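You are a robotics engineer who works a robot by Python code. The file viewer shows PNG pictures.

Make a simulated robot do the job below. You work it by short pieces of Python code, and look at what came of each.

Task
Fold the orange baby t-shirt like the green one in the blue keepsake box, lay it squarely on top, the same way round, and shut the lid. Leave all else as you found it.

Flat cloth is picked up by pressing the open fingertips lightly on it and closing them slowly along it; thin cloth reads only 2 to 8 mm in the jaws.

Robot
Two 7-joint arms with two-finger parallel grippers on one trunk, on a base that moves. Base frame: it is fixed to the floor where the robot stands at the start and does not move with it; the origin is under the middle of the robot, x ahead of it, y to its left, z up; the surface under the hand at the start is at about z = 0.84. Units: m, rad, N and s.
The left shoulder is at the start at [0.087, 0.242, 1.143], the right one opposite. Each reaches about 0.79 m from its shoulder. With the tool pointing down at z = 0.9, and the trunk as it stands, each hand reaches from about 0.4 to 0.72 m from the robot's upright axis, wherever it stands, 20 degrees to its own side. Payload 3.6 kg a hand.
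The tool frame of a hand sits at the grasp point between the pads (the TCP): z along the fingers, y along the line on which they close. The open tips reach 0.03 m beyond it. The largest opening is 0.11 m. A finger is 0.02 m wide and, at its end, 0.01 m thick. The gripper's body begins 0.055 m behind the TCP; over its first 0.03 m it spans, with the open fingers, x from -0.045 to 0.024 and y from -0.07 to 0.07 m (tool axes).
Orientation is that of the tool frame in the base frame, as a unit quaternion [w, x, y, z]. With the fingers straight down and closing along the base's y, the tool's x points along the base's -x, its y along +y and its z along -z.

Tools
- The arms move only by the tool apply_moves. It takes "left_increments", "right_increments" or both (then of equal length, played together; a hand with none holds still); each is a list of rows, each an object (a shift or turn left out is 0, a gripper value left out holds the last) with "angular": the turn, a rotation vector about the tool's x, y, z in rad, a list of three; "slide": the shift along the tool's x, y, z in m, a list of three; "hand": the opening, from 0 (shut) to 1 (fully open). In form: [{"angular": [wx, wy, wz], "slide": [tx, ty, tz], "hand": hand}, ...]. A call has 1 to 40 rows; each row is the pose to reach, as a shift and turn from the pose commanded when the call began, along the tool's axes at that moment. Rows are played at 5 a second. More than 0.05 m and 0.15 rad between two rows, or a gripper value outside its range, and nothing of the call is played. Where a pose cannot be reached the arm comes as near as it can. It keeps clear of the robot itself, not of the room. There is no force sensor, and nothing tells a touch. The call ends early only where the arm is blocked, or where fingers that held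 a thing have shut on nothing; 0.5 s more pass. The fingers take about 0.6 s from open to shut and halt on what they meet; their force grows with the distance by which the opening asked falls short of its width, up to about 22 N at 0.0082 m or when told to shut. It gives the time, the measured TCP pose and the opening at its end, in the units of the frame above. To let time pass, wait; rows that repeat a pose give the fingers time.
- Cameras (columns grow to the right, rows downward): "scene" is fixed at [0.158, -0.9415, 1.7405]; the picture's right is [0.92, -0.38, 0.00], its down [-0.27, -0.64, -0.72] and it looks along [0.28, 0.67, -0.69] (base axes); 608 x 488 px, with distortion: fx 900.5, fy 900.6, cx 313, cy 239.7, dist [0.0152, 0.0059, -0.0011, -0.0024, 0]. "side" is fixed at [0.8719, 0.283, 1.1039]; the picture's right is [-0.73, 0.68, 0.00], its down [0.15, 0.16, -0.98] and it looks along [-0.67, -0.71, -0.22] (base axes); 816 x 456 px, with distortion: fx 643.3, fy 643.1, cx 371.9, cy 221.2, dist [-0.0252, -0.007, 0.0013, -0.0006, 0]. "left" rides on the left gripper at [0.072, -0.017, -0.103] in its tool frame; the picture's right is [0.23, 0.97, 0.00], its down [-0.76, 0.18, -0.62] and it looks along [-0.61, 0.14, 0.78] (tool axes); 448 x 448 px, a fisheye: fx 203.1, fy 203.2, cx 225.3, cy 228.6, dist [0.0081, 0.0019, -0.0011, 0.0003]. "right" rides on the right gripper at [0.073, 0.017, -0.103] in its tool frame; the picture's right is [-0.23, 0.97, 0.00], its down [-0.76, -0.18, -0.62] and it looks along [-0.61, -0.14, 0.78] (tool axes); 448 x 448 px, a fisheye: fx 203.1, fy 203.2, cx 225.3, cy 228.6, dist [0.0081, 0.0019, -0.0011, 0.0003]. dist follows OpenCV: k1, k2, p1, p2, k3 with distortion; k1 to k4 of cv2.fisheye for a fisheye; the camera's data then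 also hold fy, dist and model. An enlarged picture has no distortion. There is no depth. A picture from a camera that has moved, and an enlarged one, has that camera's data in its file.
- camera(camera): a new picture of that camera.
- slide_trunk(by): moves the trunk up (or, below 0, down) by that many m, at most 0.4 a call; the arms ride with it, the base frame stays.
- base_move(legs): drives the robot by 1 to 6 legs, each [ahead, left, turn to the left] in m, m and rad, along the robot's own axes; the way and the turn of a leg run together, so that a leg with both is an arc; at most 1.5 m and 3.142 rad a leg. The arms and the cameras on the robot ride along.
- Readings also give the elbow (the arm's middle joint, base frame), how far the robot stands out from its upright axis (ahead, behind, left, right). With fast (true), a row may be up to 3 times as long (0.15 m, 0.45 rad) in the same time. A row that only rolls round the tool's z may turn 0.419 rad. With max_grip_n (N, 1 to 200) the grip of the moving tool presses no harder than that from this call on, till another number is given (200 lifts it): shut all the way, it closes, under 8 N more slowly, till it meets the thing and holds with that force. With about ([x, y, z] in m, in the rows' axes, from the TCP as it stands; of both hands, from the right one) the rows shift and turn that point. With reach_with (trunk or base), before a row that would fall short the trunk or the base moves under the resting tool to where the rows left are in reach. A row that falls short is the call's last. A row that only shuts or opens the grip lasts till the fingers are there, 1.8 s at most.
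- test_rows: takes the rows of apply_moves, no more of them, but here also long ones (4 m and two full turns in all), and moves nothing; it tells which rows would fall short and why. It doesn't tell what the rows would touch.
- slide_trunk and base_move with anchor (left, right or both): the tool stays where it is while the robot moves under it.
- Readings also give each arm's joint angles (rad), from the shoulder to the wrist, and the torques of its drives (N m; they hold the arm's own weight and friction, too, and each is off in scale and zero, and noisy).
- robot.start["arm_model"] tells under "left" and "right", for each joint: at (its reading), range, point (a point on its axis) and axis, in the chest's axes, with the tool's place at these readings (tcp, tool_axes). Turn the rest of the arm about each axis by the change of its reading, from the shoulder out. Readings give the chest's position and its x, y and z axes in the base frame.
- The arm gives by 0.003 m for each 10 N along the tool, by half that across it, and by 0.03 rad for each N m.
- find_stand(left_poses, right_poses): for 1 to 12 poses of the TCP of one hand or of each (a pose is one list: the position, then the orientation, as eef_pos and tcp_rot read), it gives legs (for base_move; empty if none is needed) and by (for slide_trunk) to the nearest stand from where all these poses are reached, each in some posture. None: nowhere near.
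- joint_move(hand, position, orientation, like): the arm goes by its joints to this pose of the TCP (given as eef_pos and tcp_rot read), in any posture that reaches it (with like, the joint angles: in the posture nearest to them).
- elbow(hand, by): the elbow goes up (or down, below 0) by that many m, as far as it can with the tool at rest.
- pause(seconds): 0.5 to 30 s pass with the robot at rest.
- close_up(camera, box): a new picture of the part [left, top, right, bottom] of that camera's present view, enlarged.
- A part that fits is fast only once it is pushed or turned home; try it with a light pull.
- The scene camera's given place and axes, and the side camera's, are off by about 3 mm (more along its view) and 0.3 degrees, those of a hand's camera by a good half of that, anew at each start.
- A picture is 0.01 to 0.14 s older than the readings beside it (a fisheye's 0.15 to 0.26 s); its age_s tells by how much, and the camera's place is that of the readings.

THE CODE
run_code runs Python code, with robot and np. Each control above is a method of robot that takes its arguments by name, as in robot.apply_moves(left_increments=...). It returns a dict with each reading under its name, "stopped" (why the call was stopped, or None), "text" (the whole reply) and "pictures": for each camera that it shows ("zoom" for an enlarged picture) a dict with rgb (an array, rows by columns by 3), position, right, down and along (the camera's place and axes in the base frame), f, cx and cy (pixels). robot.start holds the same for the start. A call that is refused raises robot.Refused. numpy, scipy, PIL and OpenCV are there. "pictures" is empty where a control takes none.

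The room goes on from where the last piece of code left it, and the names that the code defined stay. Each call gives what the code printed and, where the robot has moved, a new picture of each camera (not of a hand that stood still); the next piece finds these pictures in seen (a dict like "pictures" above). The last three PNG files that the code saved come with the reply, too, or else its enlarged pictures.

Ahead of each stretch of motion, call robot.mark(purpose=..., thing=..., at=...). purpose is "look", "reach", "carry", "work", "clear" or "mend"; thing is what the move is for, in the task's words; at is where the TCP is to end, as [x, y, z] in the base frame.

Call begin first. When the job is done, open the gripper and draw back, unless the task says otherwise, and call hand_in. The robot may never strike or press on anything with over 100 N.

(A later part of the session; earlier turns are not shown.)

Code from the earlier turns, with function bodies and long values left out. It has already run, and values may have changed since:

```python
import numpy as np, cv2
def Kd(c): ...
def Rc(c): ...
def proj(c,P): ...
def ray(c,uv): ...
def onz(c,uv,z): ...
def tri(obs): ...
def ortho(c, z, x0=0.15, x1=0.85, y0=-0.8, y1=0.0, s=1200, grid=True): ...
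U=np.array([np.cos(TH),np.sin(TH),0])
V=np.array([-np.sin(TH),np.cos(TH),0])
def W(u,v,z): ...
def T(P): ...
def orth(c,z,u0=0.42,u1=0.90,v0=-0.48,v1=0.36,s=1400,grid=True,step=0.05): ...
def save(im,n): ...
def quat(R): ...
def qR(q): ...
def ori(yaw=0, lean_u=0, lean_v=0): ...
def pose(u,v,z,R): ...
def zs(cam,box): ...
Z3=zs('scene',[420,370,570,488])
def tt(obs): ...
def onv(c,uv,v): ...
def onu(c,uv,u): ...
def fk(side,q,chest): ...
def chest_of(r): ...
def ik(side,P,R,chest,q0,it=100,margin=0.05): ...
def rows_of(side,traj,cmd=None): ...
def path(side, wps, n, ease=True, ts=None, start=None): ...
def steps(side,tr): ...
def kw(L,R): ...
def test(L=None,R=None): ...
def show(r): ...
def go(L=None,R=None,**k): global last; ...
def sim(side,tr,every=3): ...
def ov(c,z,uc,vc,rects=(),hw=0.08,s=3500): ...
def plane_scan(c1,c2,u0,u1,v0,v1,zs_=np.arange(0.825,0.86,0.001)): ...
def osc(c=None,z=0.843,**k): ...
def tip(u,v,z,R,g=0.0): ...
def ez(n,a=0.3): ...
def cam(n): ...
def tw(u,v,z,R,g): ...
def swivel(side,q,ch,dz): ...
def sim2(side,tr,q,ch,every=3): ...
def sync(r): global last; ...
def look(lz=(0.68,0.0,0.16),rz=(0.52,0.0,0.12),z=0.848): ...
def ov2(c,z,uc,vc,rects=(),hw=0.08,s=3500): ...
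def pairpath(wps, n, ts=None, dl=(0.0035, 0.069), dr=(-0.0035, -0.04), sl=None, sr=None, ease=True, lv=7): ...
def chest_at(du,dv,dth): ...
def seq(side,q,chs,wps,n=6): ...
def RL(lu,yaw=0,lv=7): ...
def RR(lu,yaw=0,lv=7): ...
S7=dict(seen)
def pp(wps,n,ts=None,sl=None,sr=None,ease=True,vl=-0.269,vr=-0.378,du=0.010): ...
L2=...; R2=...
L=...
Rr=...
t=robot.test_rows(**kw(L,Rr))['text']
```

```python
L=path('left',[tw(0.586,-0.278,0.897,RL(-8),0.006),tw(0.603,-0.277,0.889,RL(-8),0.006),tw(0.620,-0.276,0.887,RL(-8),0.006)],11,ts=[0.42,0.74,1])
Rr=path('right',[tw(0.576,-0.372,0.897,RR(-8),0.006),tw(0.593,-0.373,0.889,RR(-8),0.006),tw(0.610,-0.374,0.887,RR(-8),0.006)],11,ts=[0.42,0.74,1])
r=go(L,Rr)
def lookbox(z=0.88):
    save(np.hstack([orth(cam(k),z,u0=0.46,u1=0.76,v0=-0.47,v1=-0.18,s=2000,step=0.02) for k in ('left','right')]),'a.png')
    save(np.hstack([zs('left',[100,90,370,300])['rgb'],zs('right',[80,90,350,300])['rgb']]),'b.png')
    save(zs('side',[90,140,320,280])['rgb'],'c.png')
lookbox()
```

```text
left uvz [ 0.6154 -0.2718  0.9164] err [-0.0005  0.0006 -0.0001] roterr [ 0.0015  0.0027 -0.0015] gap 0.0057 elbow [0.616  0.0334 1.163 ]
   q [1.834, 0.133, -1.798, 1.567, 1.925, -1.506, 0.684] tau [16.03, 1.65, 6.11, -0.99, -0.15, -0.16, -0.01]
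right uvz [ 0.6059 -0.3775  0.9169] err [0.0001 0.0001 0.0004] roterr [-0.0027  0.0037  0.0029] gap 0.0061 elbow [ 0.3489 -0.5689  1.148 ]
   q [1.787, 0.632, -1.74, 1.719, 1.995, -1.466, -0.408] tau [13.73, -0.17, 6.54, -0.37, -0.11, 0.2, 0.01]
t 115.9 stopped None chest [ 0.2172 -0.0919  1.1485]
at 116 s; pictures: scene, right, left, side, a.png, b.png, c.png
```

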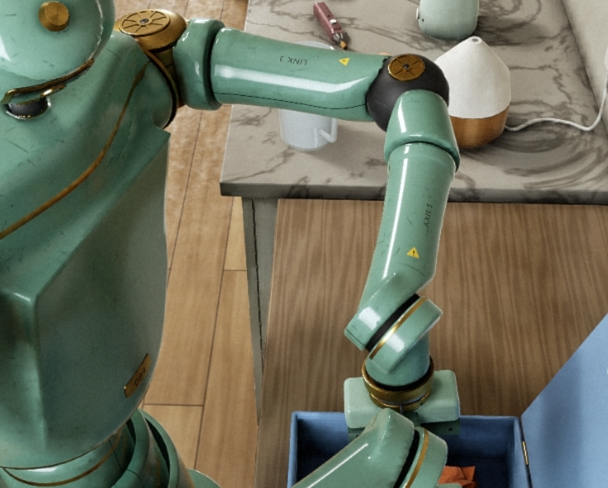

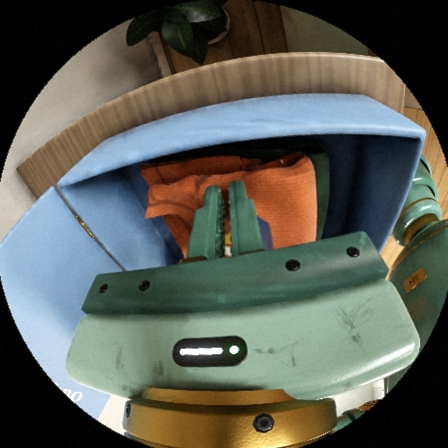

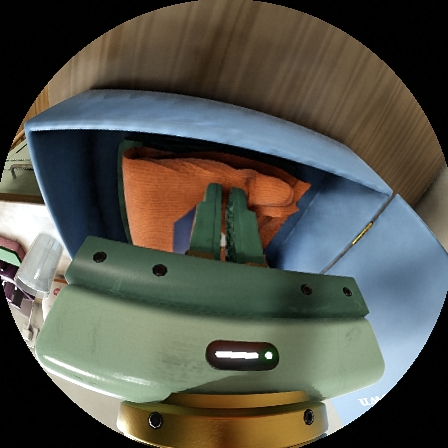

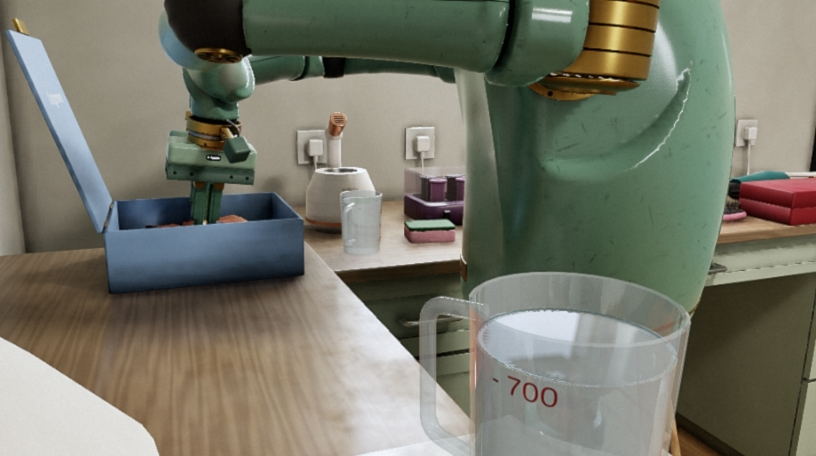

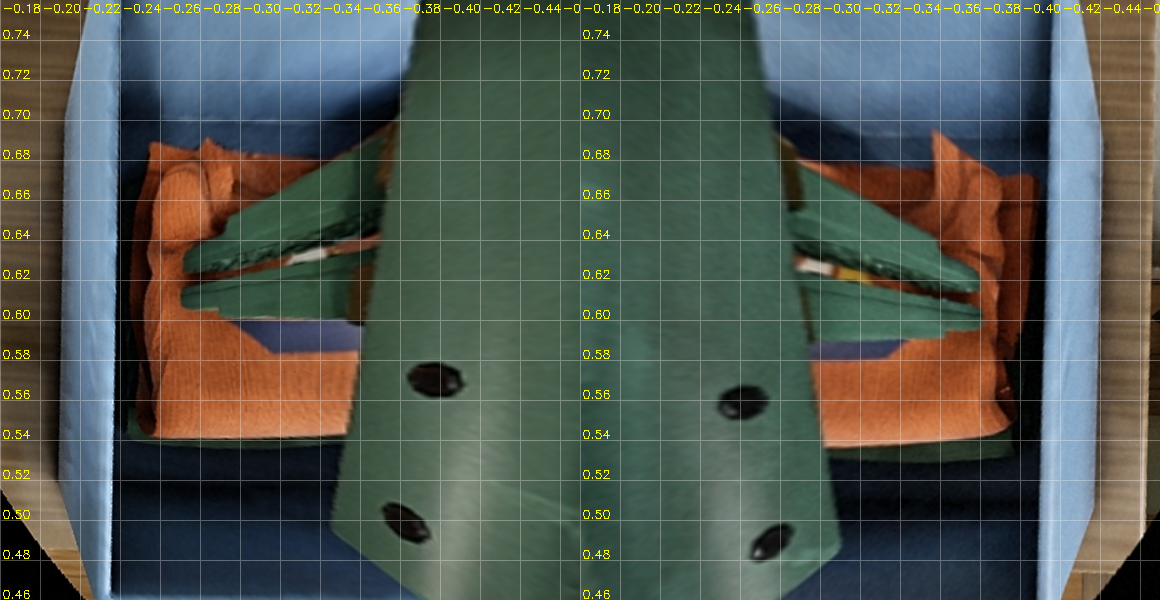

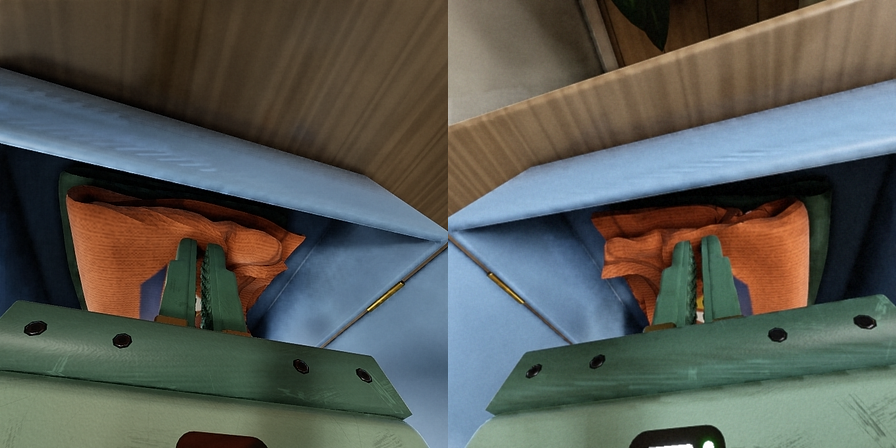

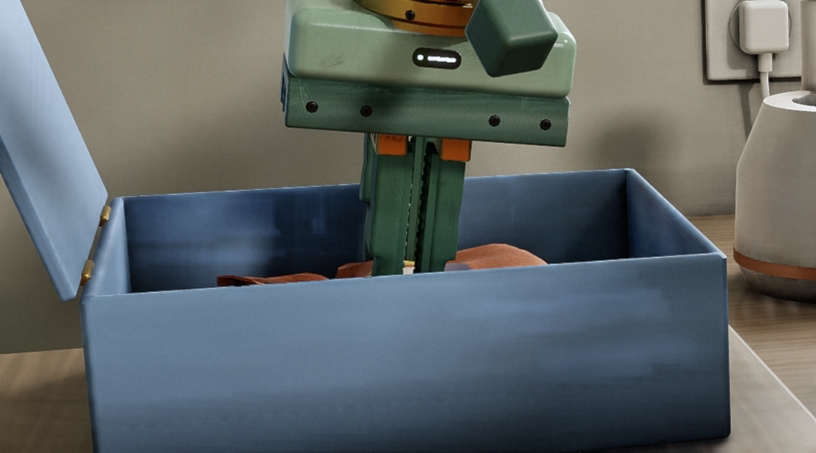

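```python
L=path('left',[tw(0.634,-0.275,0.8925,RL(-8),0.006),tw(0.660,-0.274,0.892,RL(-8),0.006),tw(0.668,-0.268,0.915,RL(-7),0.006),tw(0.64,-0.24,0.975,RL(-4),0.006)],15,ts=[0.2,0.48,0.68,1])
Rr=path('right',[tw(0.624,-0.375,0.8925,RR(-8),0.006),tw(0.650,-0.376,0.892,RR(-8),0.006),tw(0.658,-0.374,0.915,RR(-7),0.006),tw(0.63,-0.352,0.975,RR(-4),0.006)],15,ts=[0.2,0.48,0.68,1])
t=robot.test_rows(**kw(L,Rr))['text'];print(t)
if t.startswith('every row'):
    r=go(L,Rr)
    lookbox(0.878)
    save(zs('scene',[260,340,540,488])['rgb'],'b.png')
```

```text
every row is in reach
left uvz [ 0.6372 -0.2359  1.0048] err [-0.0007  0.0004  0.0001] roterr [ 0.0017 -0.0046  0.0009] gap 0.0057 elbow [0.6206 0.0757 1.2102]
   q [1.981, 0.267, -1.705, 1.599, 2.196, -1.649, 0.602] tau [16.69, 1.6, 6.4, -1.66, 0.08, -0.11, 0.02]
right uvz [ 0.6273 -0.3558  1.0051] err [-0.0006 -0.0002  0.0004] roterr [ 0.004  -0.0008 -0.0008] gap 0.0061 elbow [ 0.3727 -0.5411  1.2   ]
   q [1.962, 0.506, -1.712, 1.564, 2.311, -1.676, -0.375] tau [15.02, -0.21, 6.37, -1.62, 0.17, 0.02, -0.08]
t 119.9 stopped None chest [ 0.2172 -0.0919  1.1486]
at 120 s; pictures: scene, right, left, side, a.png, c.png, b.png
```

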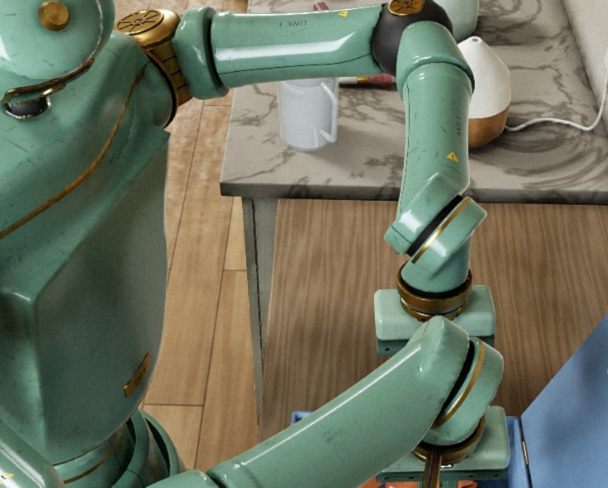

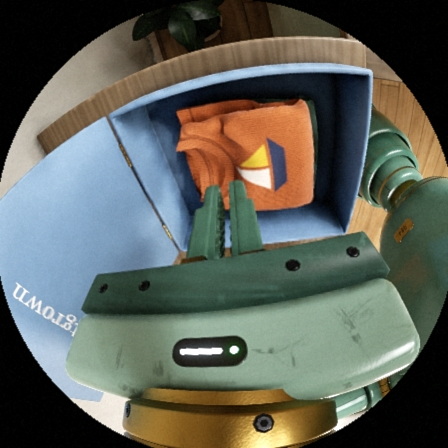

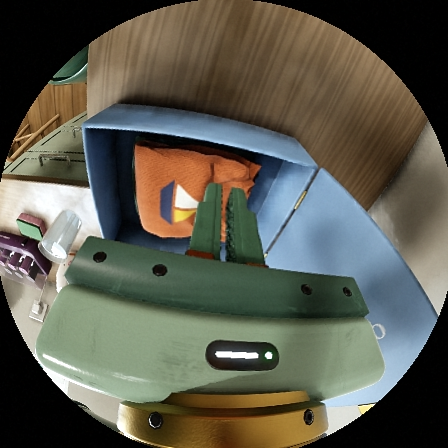

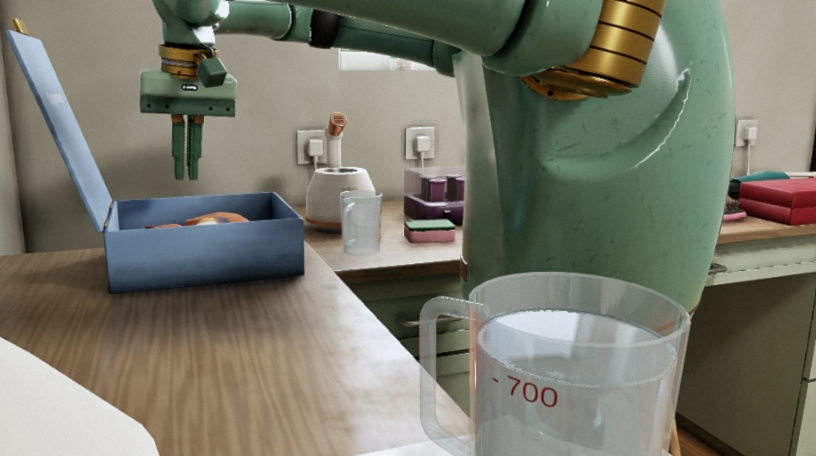

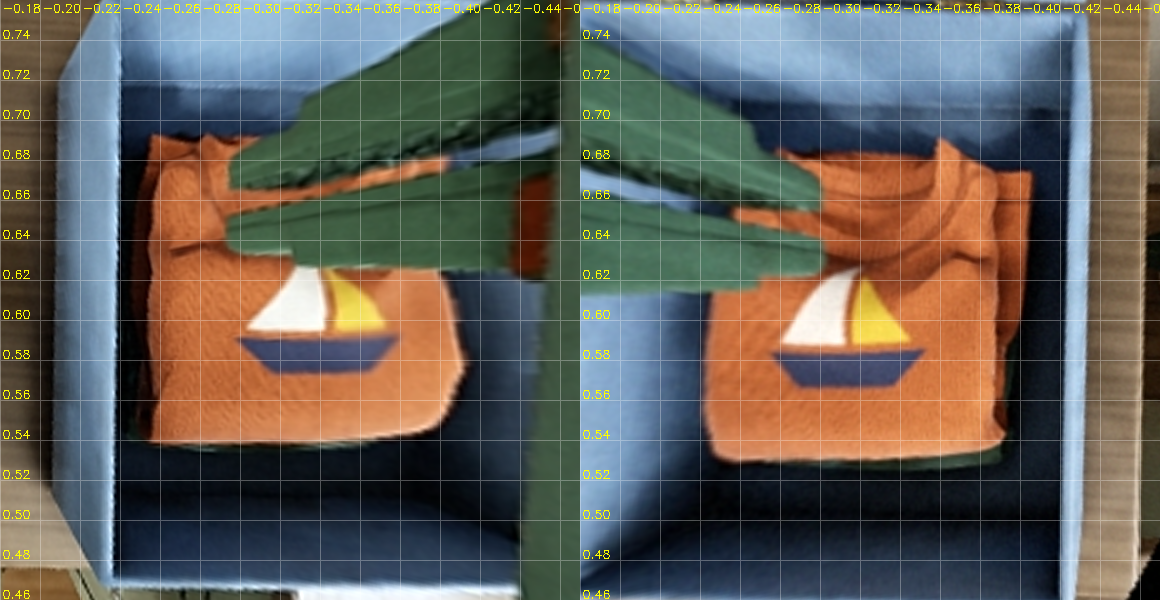

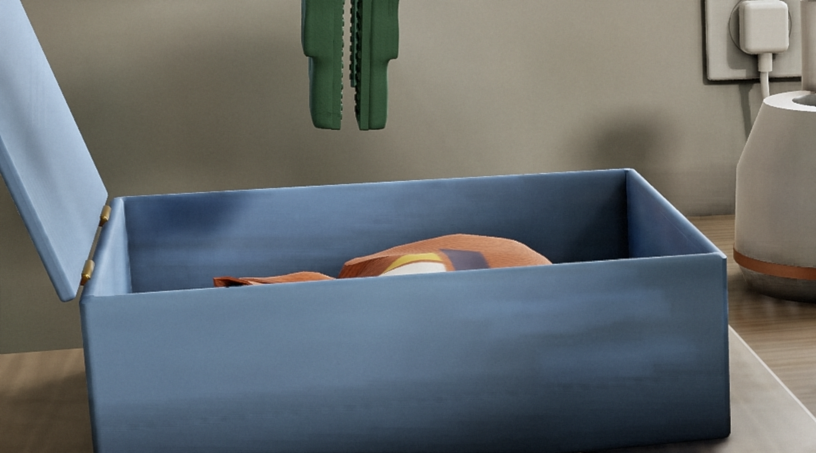

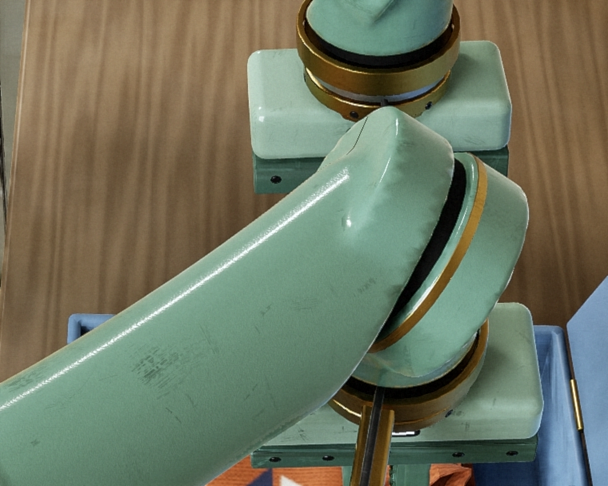

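```python
S9=dict(seen)
zr=zs('right',[160,85,335,230]);zl=zs('left',[120,125,285,255])
save(cv2.resize(zr['rgb'],None,fx=2,fy=2,interpolation=cv2.INTER_CUBIC),'a.png')
save(cv2.resize(zl['rgb'],None,fx=2,fy=2,interpolation=cv2.INTER_CUBIC),'b.png')
zz=np.arange(0.86,0.93,0.001)
def ps(c1,c2,box,off):
    c2=dict(c2);c2['position']=c2['position']+off
    return plane_scan(c1,c2,*box,zz)
off=0.008*U+0.003*V
print('boat',ps(seen['left'],seen['right'],(0.565,0.62,-0.36,-0.29),off))
print('hump',onv(seen['side'],(222,211),-0.33),onv(seen['side'],(222,211),-0.37))
```

```text
boat (np.float64(0.9), np.float64(0.77))
hump [ 0.5864 -0.33    0.9116] [ 0.5822 -0.37    0.9034]
at 120 s; pictures: a.png, b.png
```

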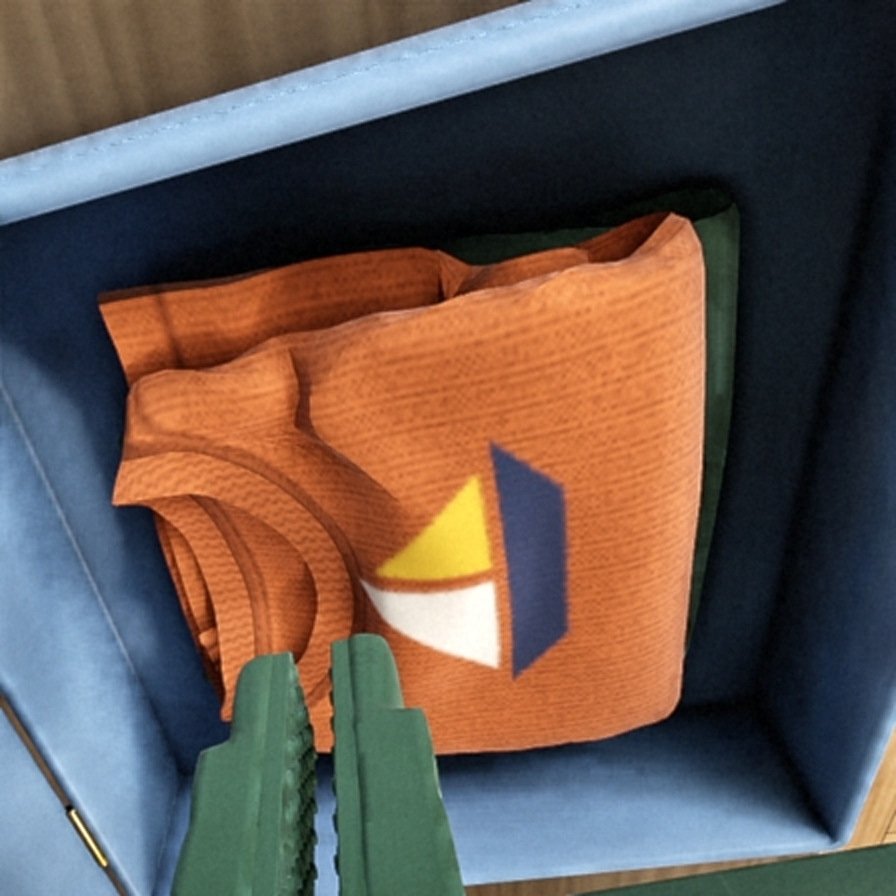

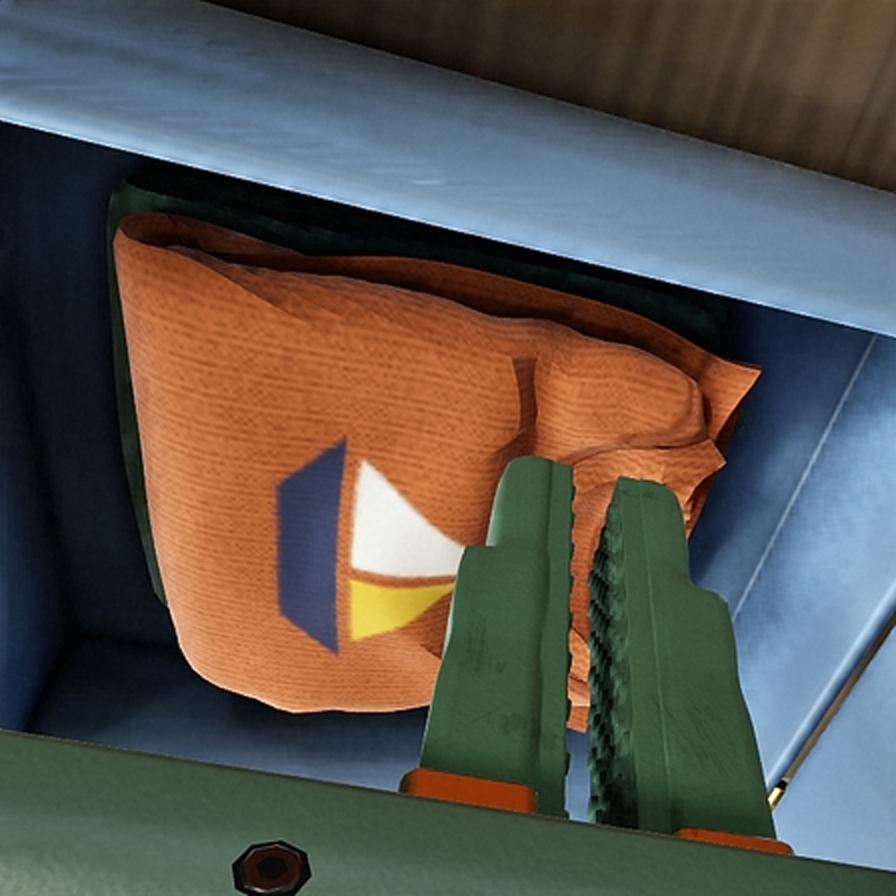

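```python
L=path('left',[tw(0.638,-0.268,0.915,RL(6),0.016),tw(0.638,-0.274,0.8815,RL(8),0.016)],10,ts=[0.6,1])
Rr=path('right',[tw(0.631,-0.369,0.915,RR(6),0.016),tw(0.631,-0.373,0.8815,RR(8),0.016)],10,ts=[0.6,1])
for s in np.arange(1,6)/5:
    L.append(tip(0.638+0.007*s,-0.274,0.881,RL(8),0.016+0.020*s))
    Rr.append(tip(0.631+0.007*s,-0.373,0.881,RR(8),0.016+0.020*s))
t=robot.test_rows(**kw(L,Rr))['text'];print(t)
if t.startswith('every row'):
    robot.mark(purpose='work',thing='shoulders of the orange t-shirt, smoothed and squared',at=list(map(float,W(0.64,-0.324,0.911))))
    r=go(L,Rr)
    lookbox(0.875)
```

```text
every row is in reach
left uvz [ 0.6483 -0.2704  0.9102] err [-0.0009 -0.     -0.0003] roterr [0.0003 0.0002 0.0011] gap 0.0355 elbow [0.6166 0.0349 1.131 ]
   q [1.726, 0.14, -1.679, 1.258, 2.211, -1.611, 0.346] tau [17.37, 0.9, 6.24, -0.26, 0.17, 0.03, 0.02]
right uvz [ 0.6414 -0.377   0.9102] err [-0.0008 -0.0003 -0.0003] roterr [ 0.0055  0.0047 -0.0033] gap 0.0357 elbow [ 0.4052 -0.5105  1.146 ]
   q [1.784, 0.372, -1.78, 1.232, 2.388, -1.758, -0.562] tau [15.78, -0.29, 5.68, -1.51, 0.15, 0.0, -0.06]
t 123.3 stopped None chest [ 0.2173 -0.0921  1.1475]
at 123 s; pictures: scene, right, left, side, a.png, b.png, c.png
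```

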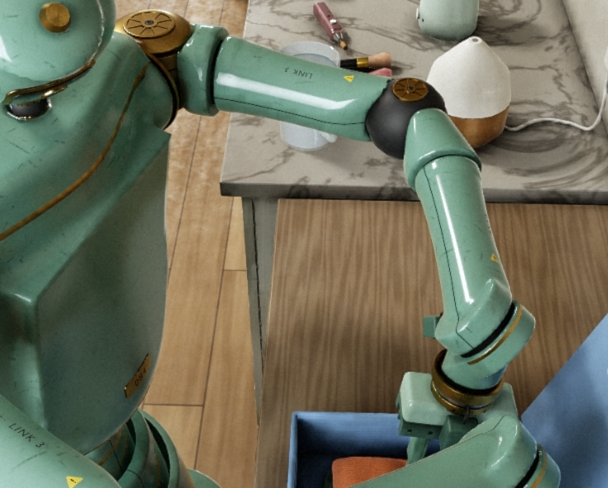

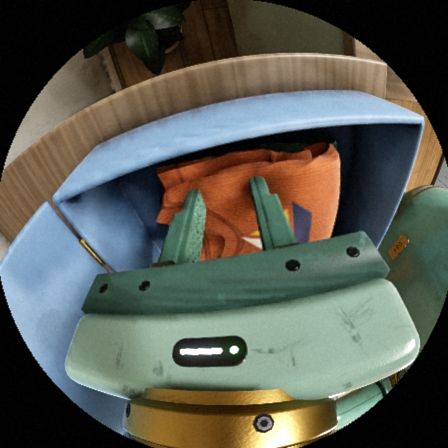

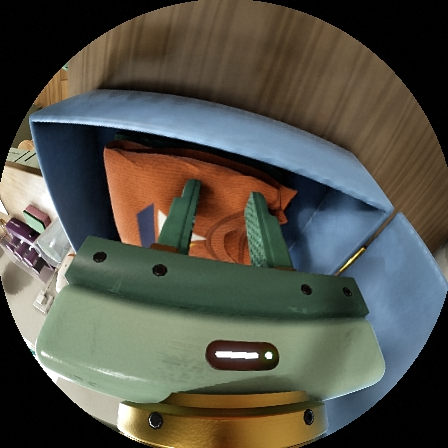

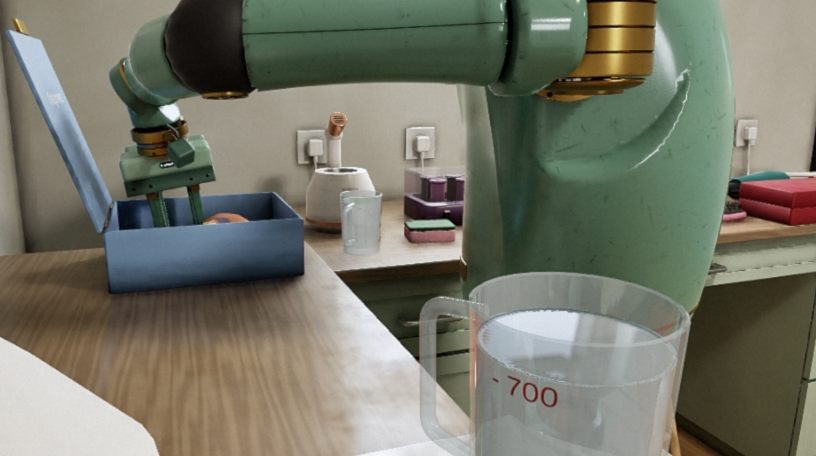

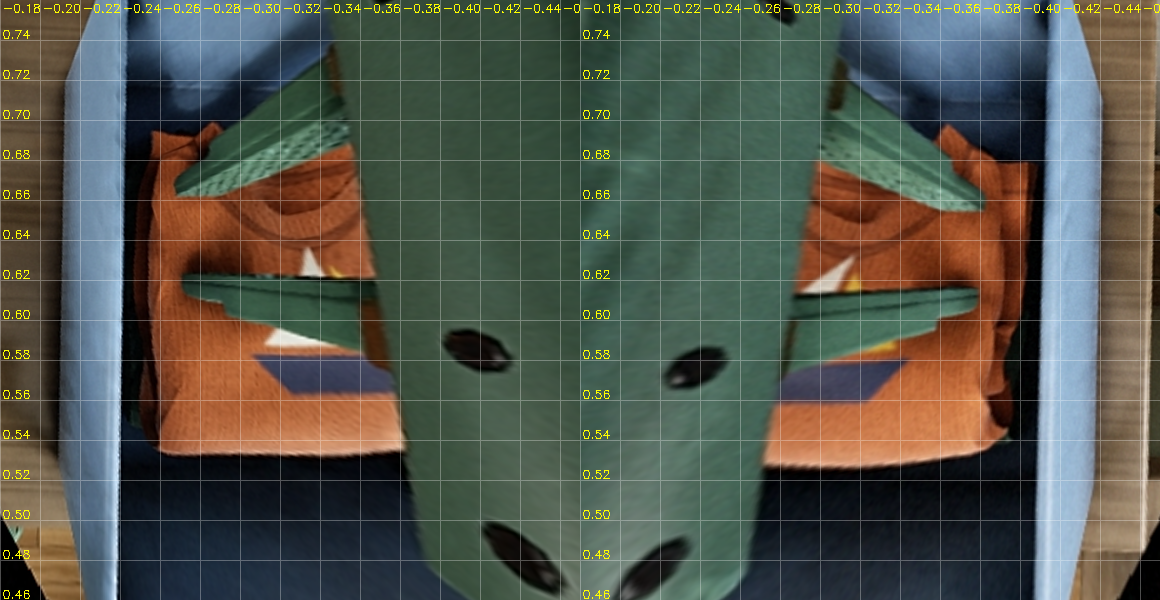

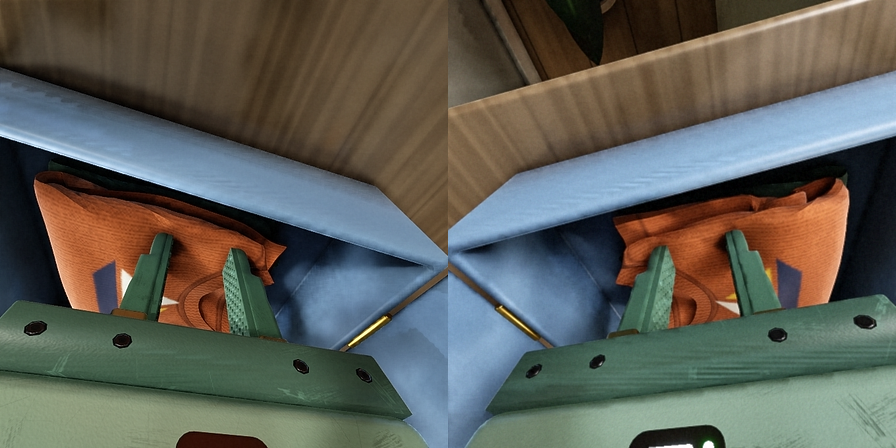

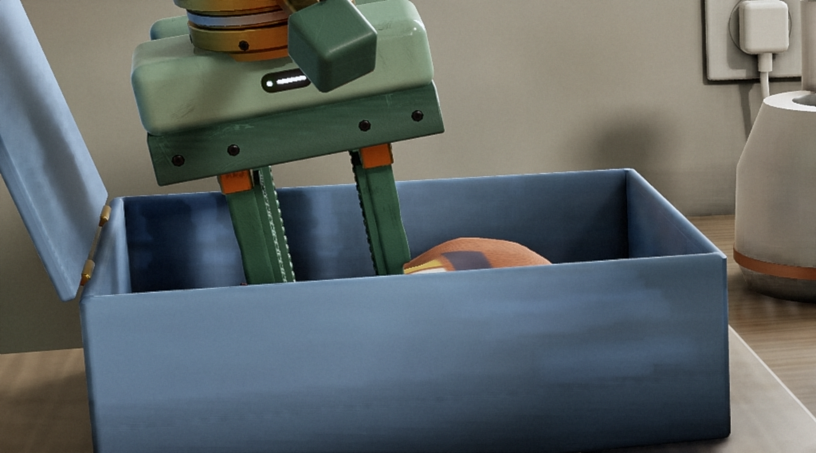

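```python
L=[];Rr=[]
for (du_,z,lu) in [(0,0.876,6),(0,0.870,4),(0,0.8675,3),(-0.003,0.867,3),(-0.007,0.867,3),(-0.010,0.867,3),(-0.011,0.868,3),(-0.011,0.875,3),(-0.011,0.888,3),(-0.011,0.905,2)]:
    L.append(tip(0.645+du_,-0.274,z,RL(lu),0.036))
    Rr.append(tip(0.638+du_,-0.373,z,RR(lu),0.036))
L+=path('left',[tw(0.630,-0.262,0.945,RL(0),0.036),tw(0.61,-0.19,0.99,RL(-2),0.036)],7,start=L[-1],ease=False)
Rr+=path('right',[tw(0.625,-0.368,0.945,RR(0),0.036),tw(0.615,-0.335,1.0,RR(-6),0.036)],7,start=Rr[-1],ease=False)
t=robot.test_rows(**kw(L,Rr))['text'];print(t)
if t.startswith('every row'):
    r=go(L,Rr)
    lookbox(0.878)
    zr=zs('right',[150,75,335,230]);save(cv2.resize(zr['rgb'],None,fx=2,fy=2,interpolation=cv2.INTER_CUBIC),'b.png')
```

```text
every row is in reach
left uvz [ 0.6087 -0.1863  1.0199] err [-0.0003  0.0001  0.0001] roterr [ 0.0015 -0.0034 -0.0009] gap 0.0355 elbow [0.621  0.125  1.2261]
   q [2.044, 0.421, -1.709, 1.836, 2.255, -1.644, 0.67] tau [14.93, 1.45, 6.18, -2.73, 0.1, -0.17, -0.07]
right uvz [ 0.6113 -0.3385  1.0296] err [-0.0005  0.0002 -0.    ] roterr [-0.0034  0.0007 -0.0005] gap 0.0357 elbow [ 0.3655 -0.5419  1.2189]
   q [2.03, 0.52, -1.714, 1.667, 2.32, -1.662, -0.29] tau [13.66, 0.64, 6.62, -1.97, 0.13, 0.02, -0.05]
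t 127.1 stopped None chest [ 0.217  -0.0919  1.1488]
at 127 s; pictures: scene, right, left, side, a.png, c.png, b.png
```

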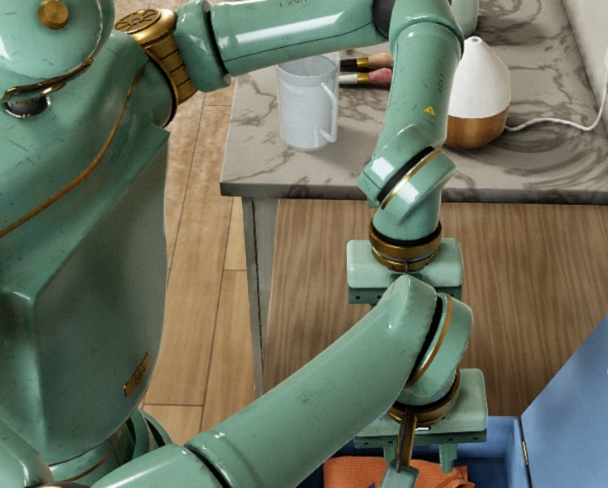

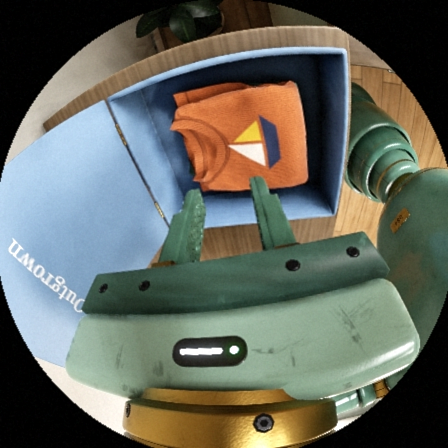

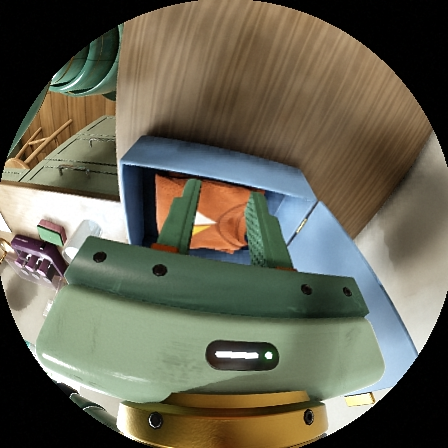

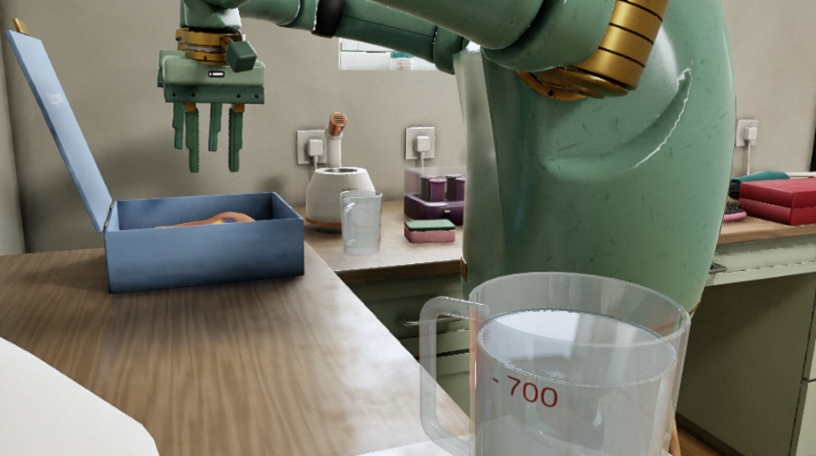

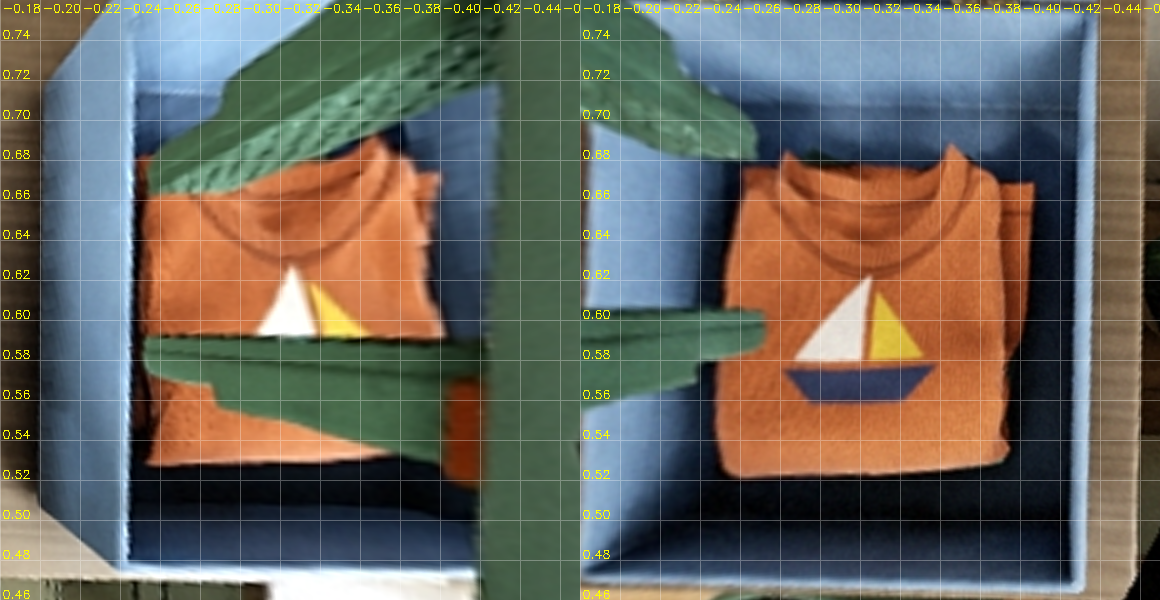

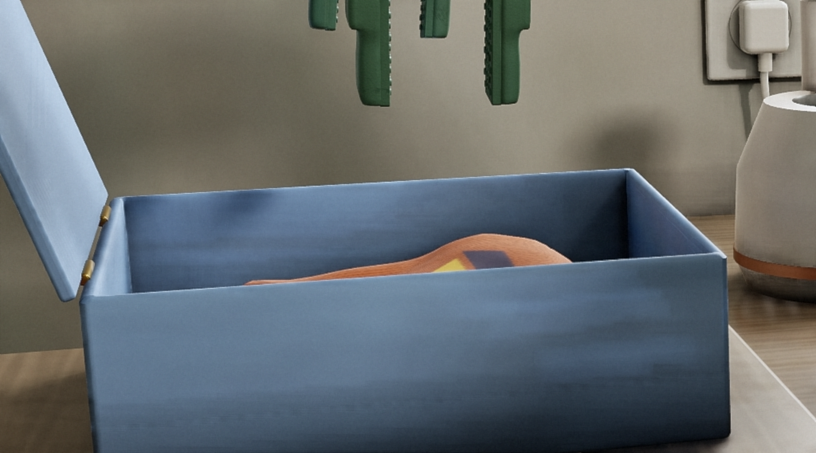

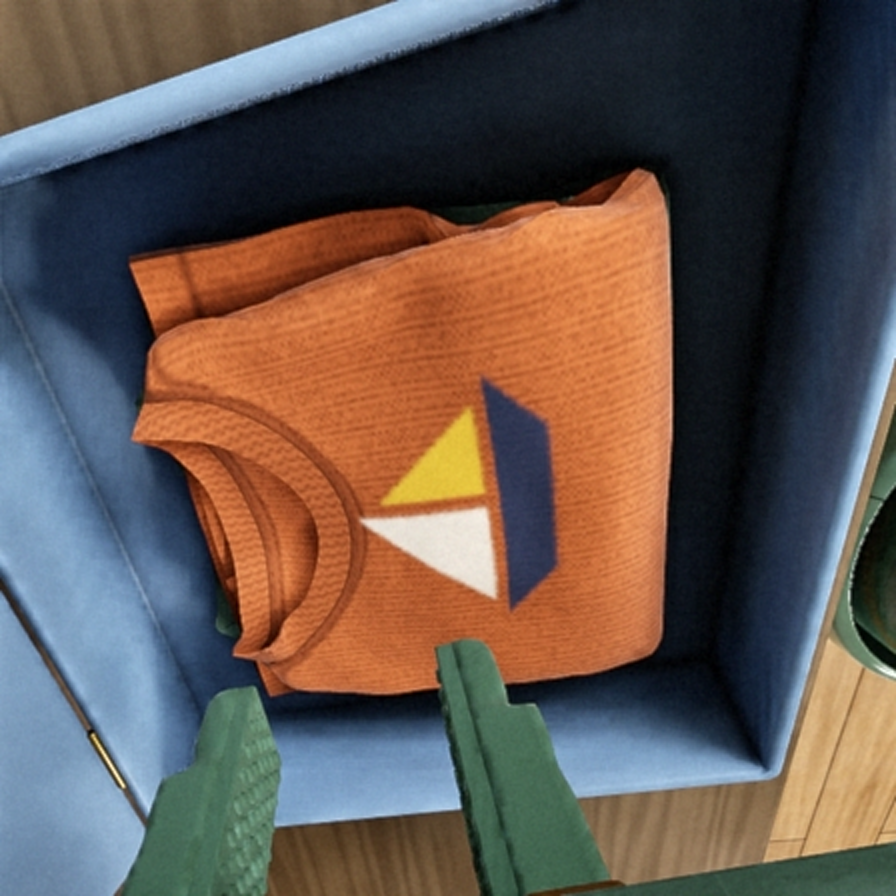

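```python
S10=dict(seen)
Za=zs('side',[0,5,80,65]);save(Za['rgb'],'a.png')
Zb=zs('side',[70,185,150,245]);save(Zb['rgb'],'b.png')
save(cv2.resize(S7['left']['rgb'][230:370,300:448],None,fx=6,fy=6,interpolation=cv2.INTER_CUBIC),'c.png')
```

```text
at 127 s; pictures: a.png, b.png, c.png
```

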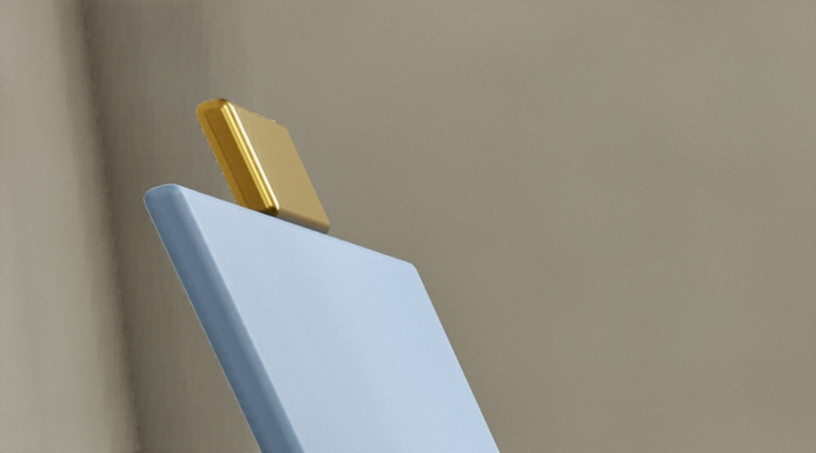

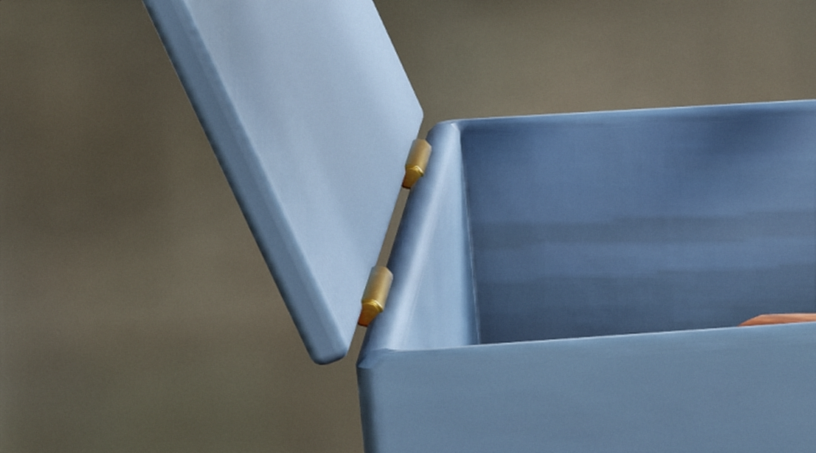

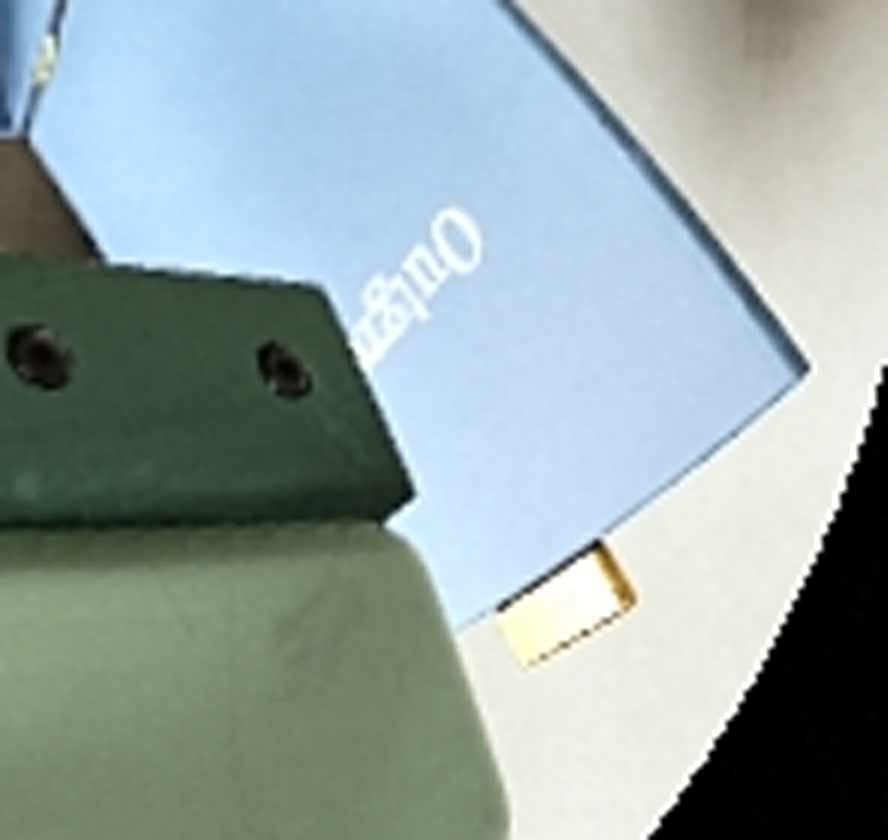

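```python
c7=S7['left']
def px7(x,y): return (300+(x+.5)/6-.5,230+(y+.5)/6-.5)
print('lid top-left inner',tt([(Za,(178,185)),(c7,px7(795,377))]))
print('tab top-left inner',tt([(Za,(225,100)),(c7,px7(622,608))]))
print('tab top-right inner',tt([(Za,(287,127)),(c7,px7(527,667))]))
print('tab base-left inner',tt([(Za,(277,209)),(c7,px7(590,548))]))
print('hinge L',tt([(Zb,(377,290)),(Z3,(428,340))]))
print('hinge R',tt([(Zb,(417,158)),(c7,px7(47,55))]))
for nm,uv,v in [('lid TL in',(178,185),-0.2145),('lid TL out',(145,194),-0.2145),('lid TR in',(414,265),-0.434),('tabTLin',(225,100),-0.304),('tabTLout',(196,107),-0.304),('tabTRin',(287,127),-0.344),('tabBLin',(277,209),-0.304)]:
    print(nm,onv(Za,uv,v))
for nm,uv,v in [('lid BL in',(346,356),-0.2145),('lid BL out',(314,363),-0.2145),('rim BL',(358,355),-0.2145),('hinge',(372,308),-0.25)]:
    print(nm,onv(Zb,uv,v))
# box in the right hand's frame
c=S10['right']
print('R frame: rim front right',T(onz(c,(349,48),0.919)),'front left',T(onz(c,(335,215),0.919)),'hinges',T(onz(c,(122,134),0.921)),T(onz(c,(160,210),0.921)))
save(orth(c,0.919,u0=0.46,u1=0.78,v0=-0.47,v1=-0.18,s=2400,step=0.02),'a.png')
```

```text
lid top-left inner (array([ 0.8203, -0.2216,  1.1548]), array([0.0015, 0.0015]))
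tab top-left inner (array([ 0.8254, -0.305 ,  1.1735]), array([0.0017, 0.0017]))
tab top-right inner (array([ 0.8233, -0.349 ,  1.1737]), array([0.0007, 0.0007]))
tab base-left inner (array([ 0.8192, -0.3027,  1.1564]), array([0.0016, 0.0016]))
hinge L (array([ 0.7394, -0.2614,  0.9194]), array([0.0015, 0.0015]))
hinge R (array([ 0.7382, -0.3789,  0.92  ]), array([0.0009, 0.0009]))
lid TL in [ 0.8197 -0.2145  1.1558]
lid TL out [ 0.8242 -0.2145  1.1544]
lid TR in [ 0.8167 -0.434   1.1557]
tabTLin [ 0.8258 -0.304   1.1751]
tabTLout [ 0.8302 -0.304   1.1739]
tabTRin [ 0.8228 -0.344   1.174 ]
tabBLin [ 0.82   -0.304   1.1579]
lid BL in [ 0.7434 -0.2145  0.9192]
lid BL out [ 0.7483 -0.2145  0.9185]
rim BL [ 0.7416 -0.2145  0.9192]
hinge [ 0.7412 -0.25    0.9192]
R frame: rim front right [ 0.4804 -0.4311  0.919 ] front left [ 0.4887 -0.2199  0.919 ] hinges [ 0.726  -0.3892  0.921 ] [ 0.7293 -0.2721  0.921 ]
at 127 s; pictures: a.png
```

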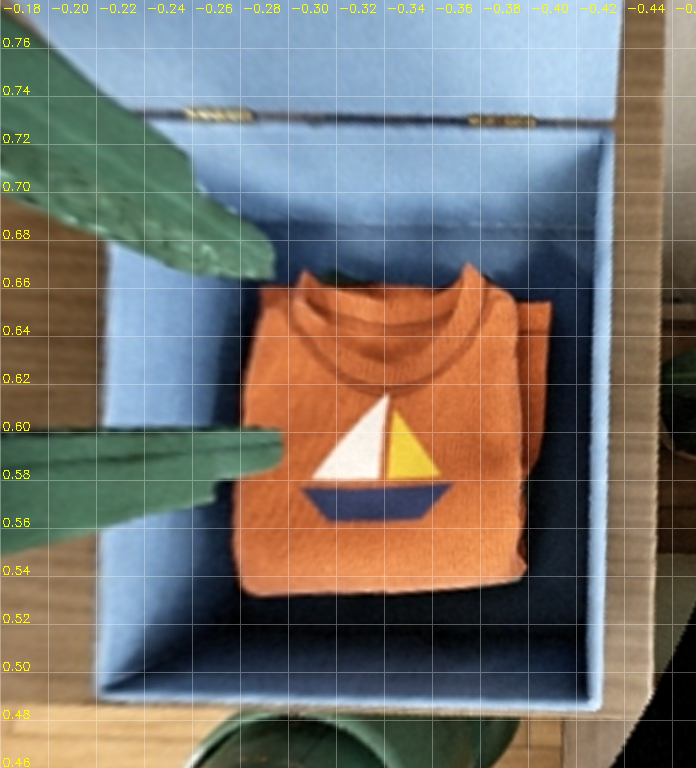

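```python
HG=np.array([0.734,0.918]);VT=-0.327
def cage(th,lam,d=0.016,clr=0.006,back=0.0,extra=0.0):
    t=np.radians(th);l=np.radians(lam)
    er=np.array([-np.cos(t),np.sin(t)]);en=np.array([np.sin(t),np.cos(t)])
    a=np.array([np.sin(l),np.cos(l)]);b=np.array([np.cos(l),-np.sin(l)])
    P=HG+0.268*er+0.005*en
    pts=np.array([HG+r_*er+n_*en for r_ in np.linspace(0.2,0.268,137) for n_ in (0.002,0.0085)])-P
    ins=pts[pts@a>=-d]@b
    C=P-(d-back)*a+0.5*(ins.min()+ins.max())*b
    g=ins.max()-ins.min()+clr+extra
    return tip(C[0],VT,C[1],ori(yaw=90,lean_u=lam),g)
def w_of(t): p=T(t[0]);return (p[0],p[1],p[2],t[1],t[2]*0.11)
pre=cage(107.8,-34,back=0.04,extra=0.012)
RA=path('right',[tw(0.67,-0.33,1.11,ori(yaw=90,lean_u=-22,lean_v=-2),0.042),w_of(pre)],15)
LA=path('left',[tw(0.60,0.0,1.0,RL(0,lv=3),0.06)],11);LA+=[LA[-1]]*4
eng=[cage(107.8,-34,back=0.04*(1-s),extra=0.012) for s in ez(5)]
arc=[cage(107.8-108.3*s,-34-6*s) for s in ez(30)]
t=robot.test_rows(**kw(LA,RA))['text'];print(t)
print(robot.test_rows(**kw(None,RA[1::2]+[RA[-1]]+eng[2::2]+arc[::2]+[arc[-1]]))['text'])
sim('right',RA+eng+arc,5);sim('left',LA,14)
print([round(x[2]*0.11,3) for x in arc])
```

```text
every row is in reach
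right hand would fall short: row 21, 22, 23, 24, 25, 26 (row 21: joint 4 at its end (1 is at the shoulder); short by 0.025 m and 0.0 rad; the last pose is in reach with the trunk moved by 0.1 m; with reach_with the robot looks for a place from which the rows are in reach)
0 [ 0.6128 -0.3381  1.0369] e0.0001 [ 2.04  0.52 -1.71  1.67  2.32 -1.66 -0.29] elb [ 0.36 -0.54  1.22] wr [ 0.59 -0.36  1.22]
5 [ 0.6428 -0.3324  1.1152] e0.0000 [ 2.17  0.47 -1.65  1.61  2.26 -1.68 -0.26] elb [ 0.36 -0.53  1.26] wr [ 0.58 -0.34  1.3 ]
10 [ 0.7248 -0.3281  1.1875] e0.0000 [ 2.19  0.28 -1.58  1.24  2.14 -1.66 -0.43] elb [ 0.39 -0.48  1.28] wr [ 0.63 -0.33  1.35]
15 [ 0.7838 -0.327   1.2058] e0.0000 [ 2.16  0.1  -1.54  0.87  2.05 -1.61 -0.63] elb [ 0.42 -0.42  1.27] wr [ 0.68 -0.33  1.36]
20 [ 0.7981 -0.327   1.179 ] e0.0002 [ 2.11  0.07 -1.55  0.83  2.01 -1.55 -0.67] elb [ 0.43 -0.42  1.25] wr [ 0.69 -0.33  1.34]
25 [ 0.7444 -0.327   1.1926] e0.0000 [ 2.18  0.27 -1.57  1.22  2.02 -1.57 -0.46] elb [ 0.4  -0.47  1.27] wr [ 0.64 -0.33  1.35]
30 [ 0.6518 -0.327   1.186 ] e0.0000 [ 2.27  0.51 -1.61  1.73  2.02 -1.57 -0.19] elb [ 0.34 -0.53  1.29] wr [ 0.54 -0.33  1.34]
35 [ 0.5527 -0.327   1.134 ] e0.0000 [ 2.31  0.73 -1.65  2.23  1.92 -1.54  0.09] elb [ 0.29 -0.58  1.28] wr [ 0.44 -0.33  1.29]
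40 [ 0.4878 -0.327   1.0491] e0.0220 [ 2.15  0.82 -1.7   2.49  1.68 -1.56  0.3 ] elb [ 0.29 -0.6   1.23] wr [ 0.39 -0.33  1.21]
45 [ 0.4665 -0.327   0.9725] e0.0490 [ 2.07  0.75 -2.    2.49  1.29 -1.41  0.41] elb [ 0.31 -0.59  1.21] wr [ 0.4  -0.33  1.12]
49 [ 0.4657 -0.327   0.9387] e0.0451 [ 2.37  0.43 -2.51  2.49  0.85 -1.08  0.83] elb [ 0.35 -0.52  1.29] wr [ 0.39 -0.33  1.08]
0 [ 0.6086 -0.1786  1.0202] e0.0001 [ 2.05  0.44 -1.71  1.86  2.26 -1.65  0.67] elb [0.62 0.13 1.23] wr [ 0.6  -0.16  1.21]
14 [0.6    0.0016 1.03  ] e0.0001 [ 2.16  1.   -1.76  2.24  2.41 -1.82  0.57] elb [0.57 0.3  1.22] wr [0.6  0.01 1.22]
[np.float64(0.032), np.float64(0.031), np.float64(0.03), np.float64(0.028), np.float64(0.027), np.float64(0.025), np.float64(0.024), np.float64(0.022), np.float64(0.021), np.float64(0.019), np.float64(0.018), np.float64(0.017), np.float64(0.015), np.float64(0.014), np.float64(0.013), np.float64(0.014), np.float64(0.015), np.float64(0.016), np.float64(0.018), np.float64(0.019), np.float64(0.021), np.float64(0.022), np.float64(0.023), np.float64(0.025), np.float64(0.027), np.float64(0.028), np.float64(0.029), np.float64(0.031), np.float64(0.032), np.float64(0.033)]
at 127 s; pictures: scene, side
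```

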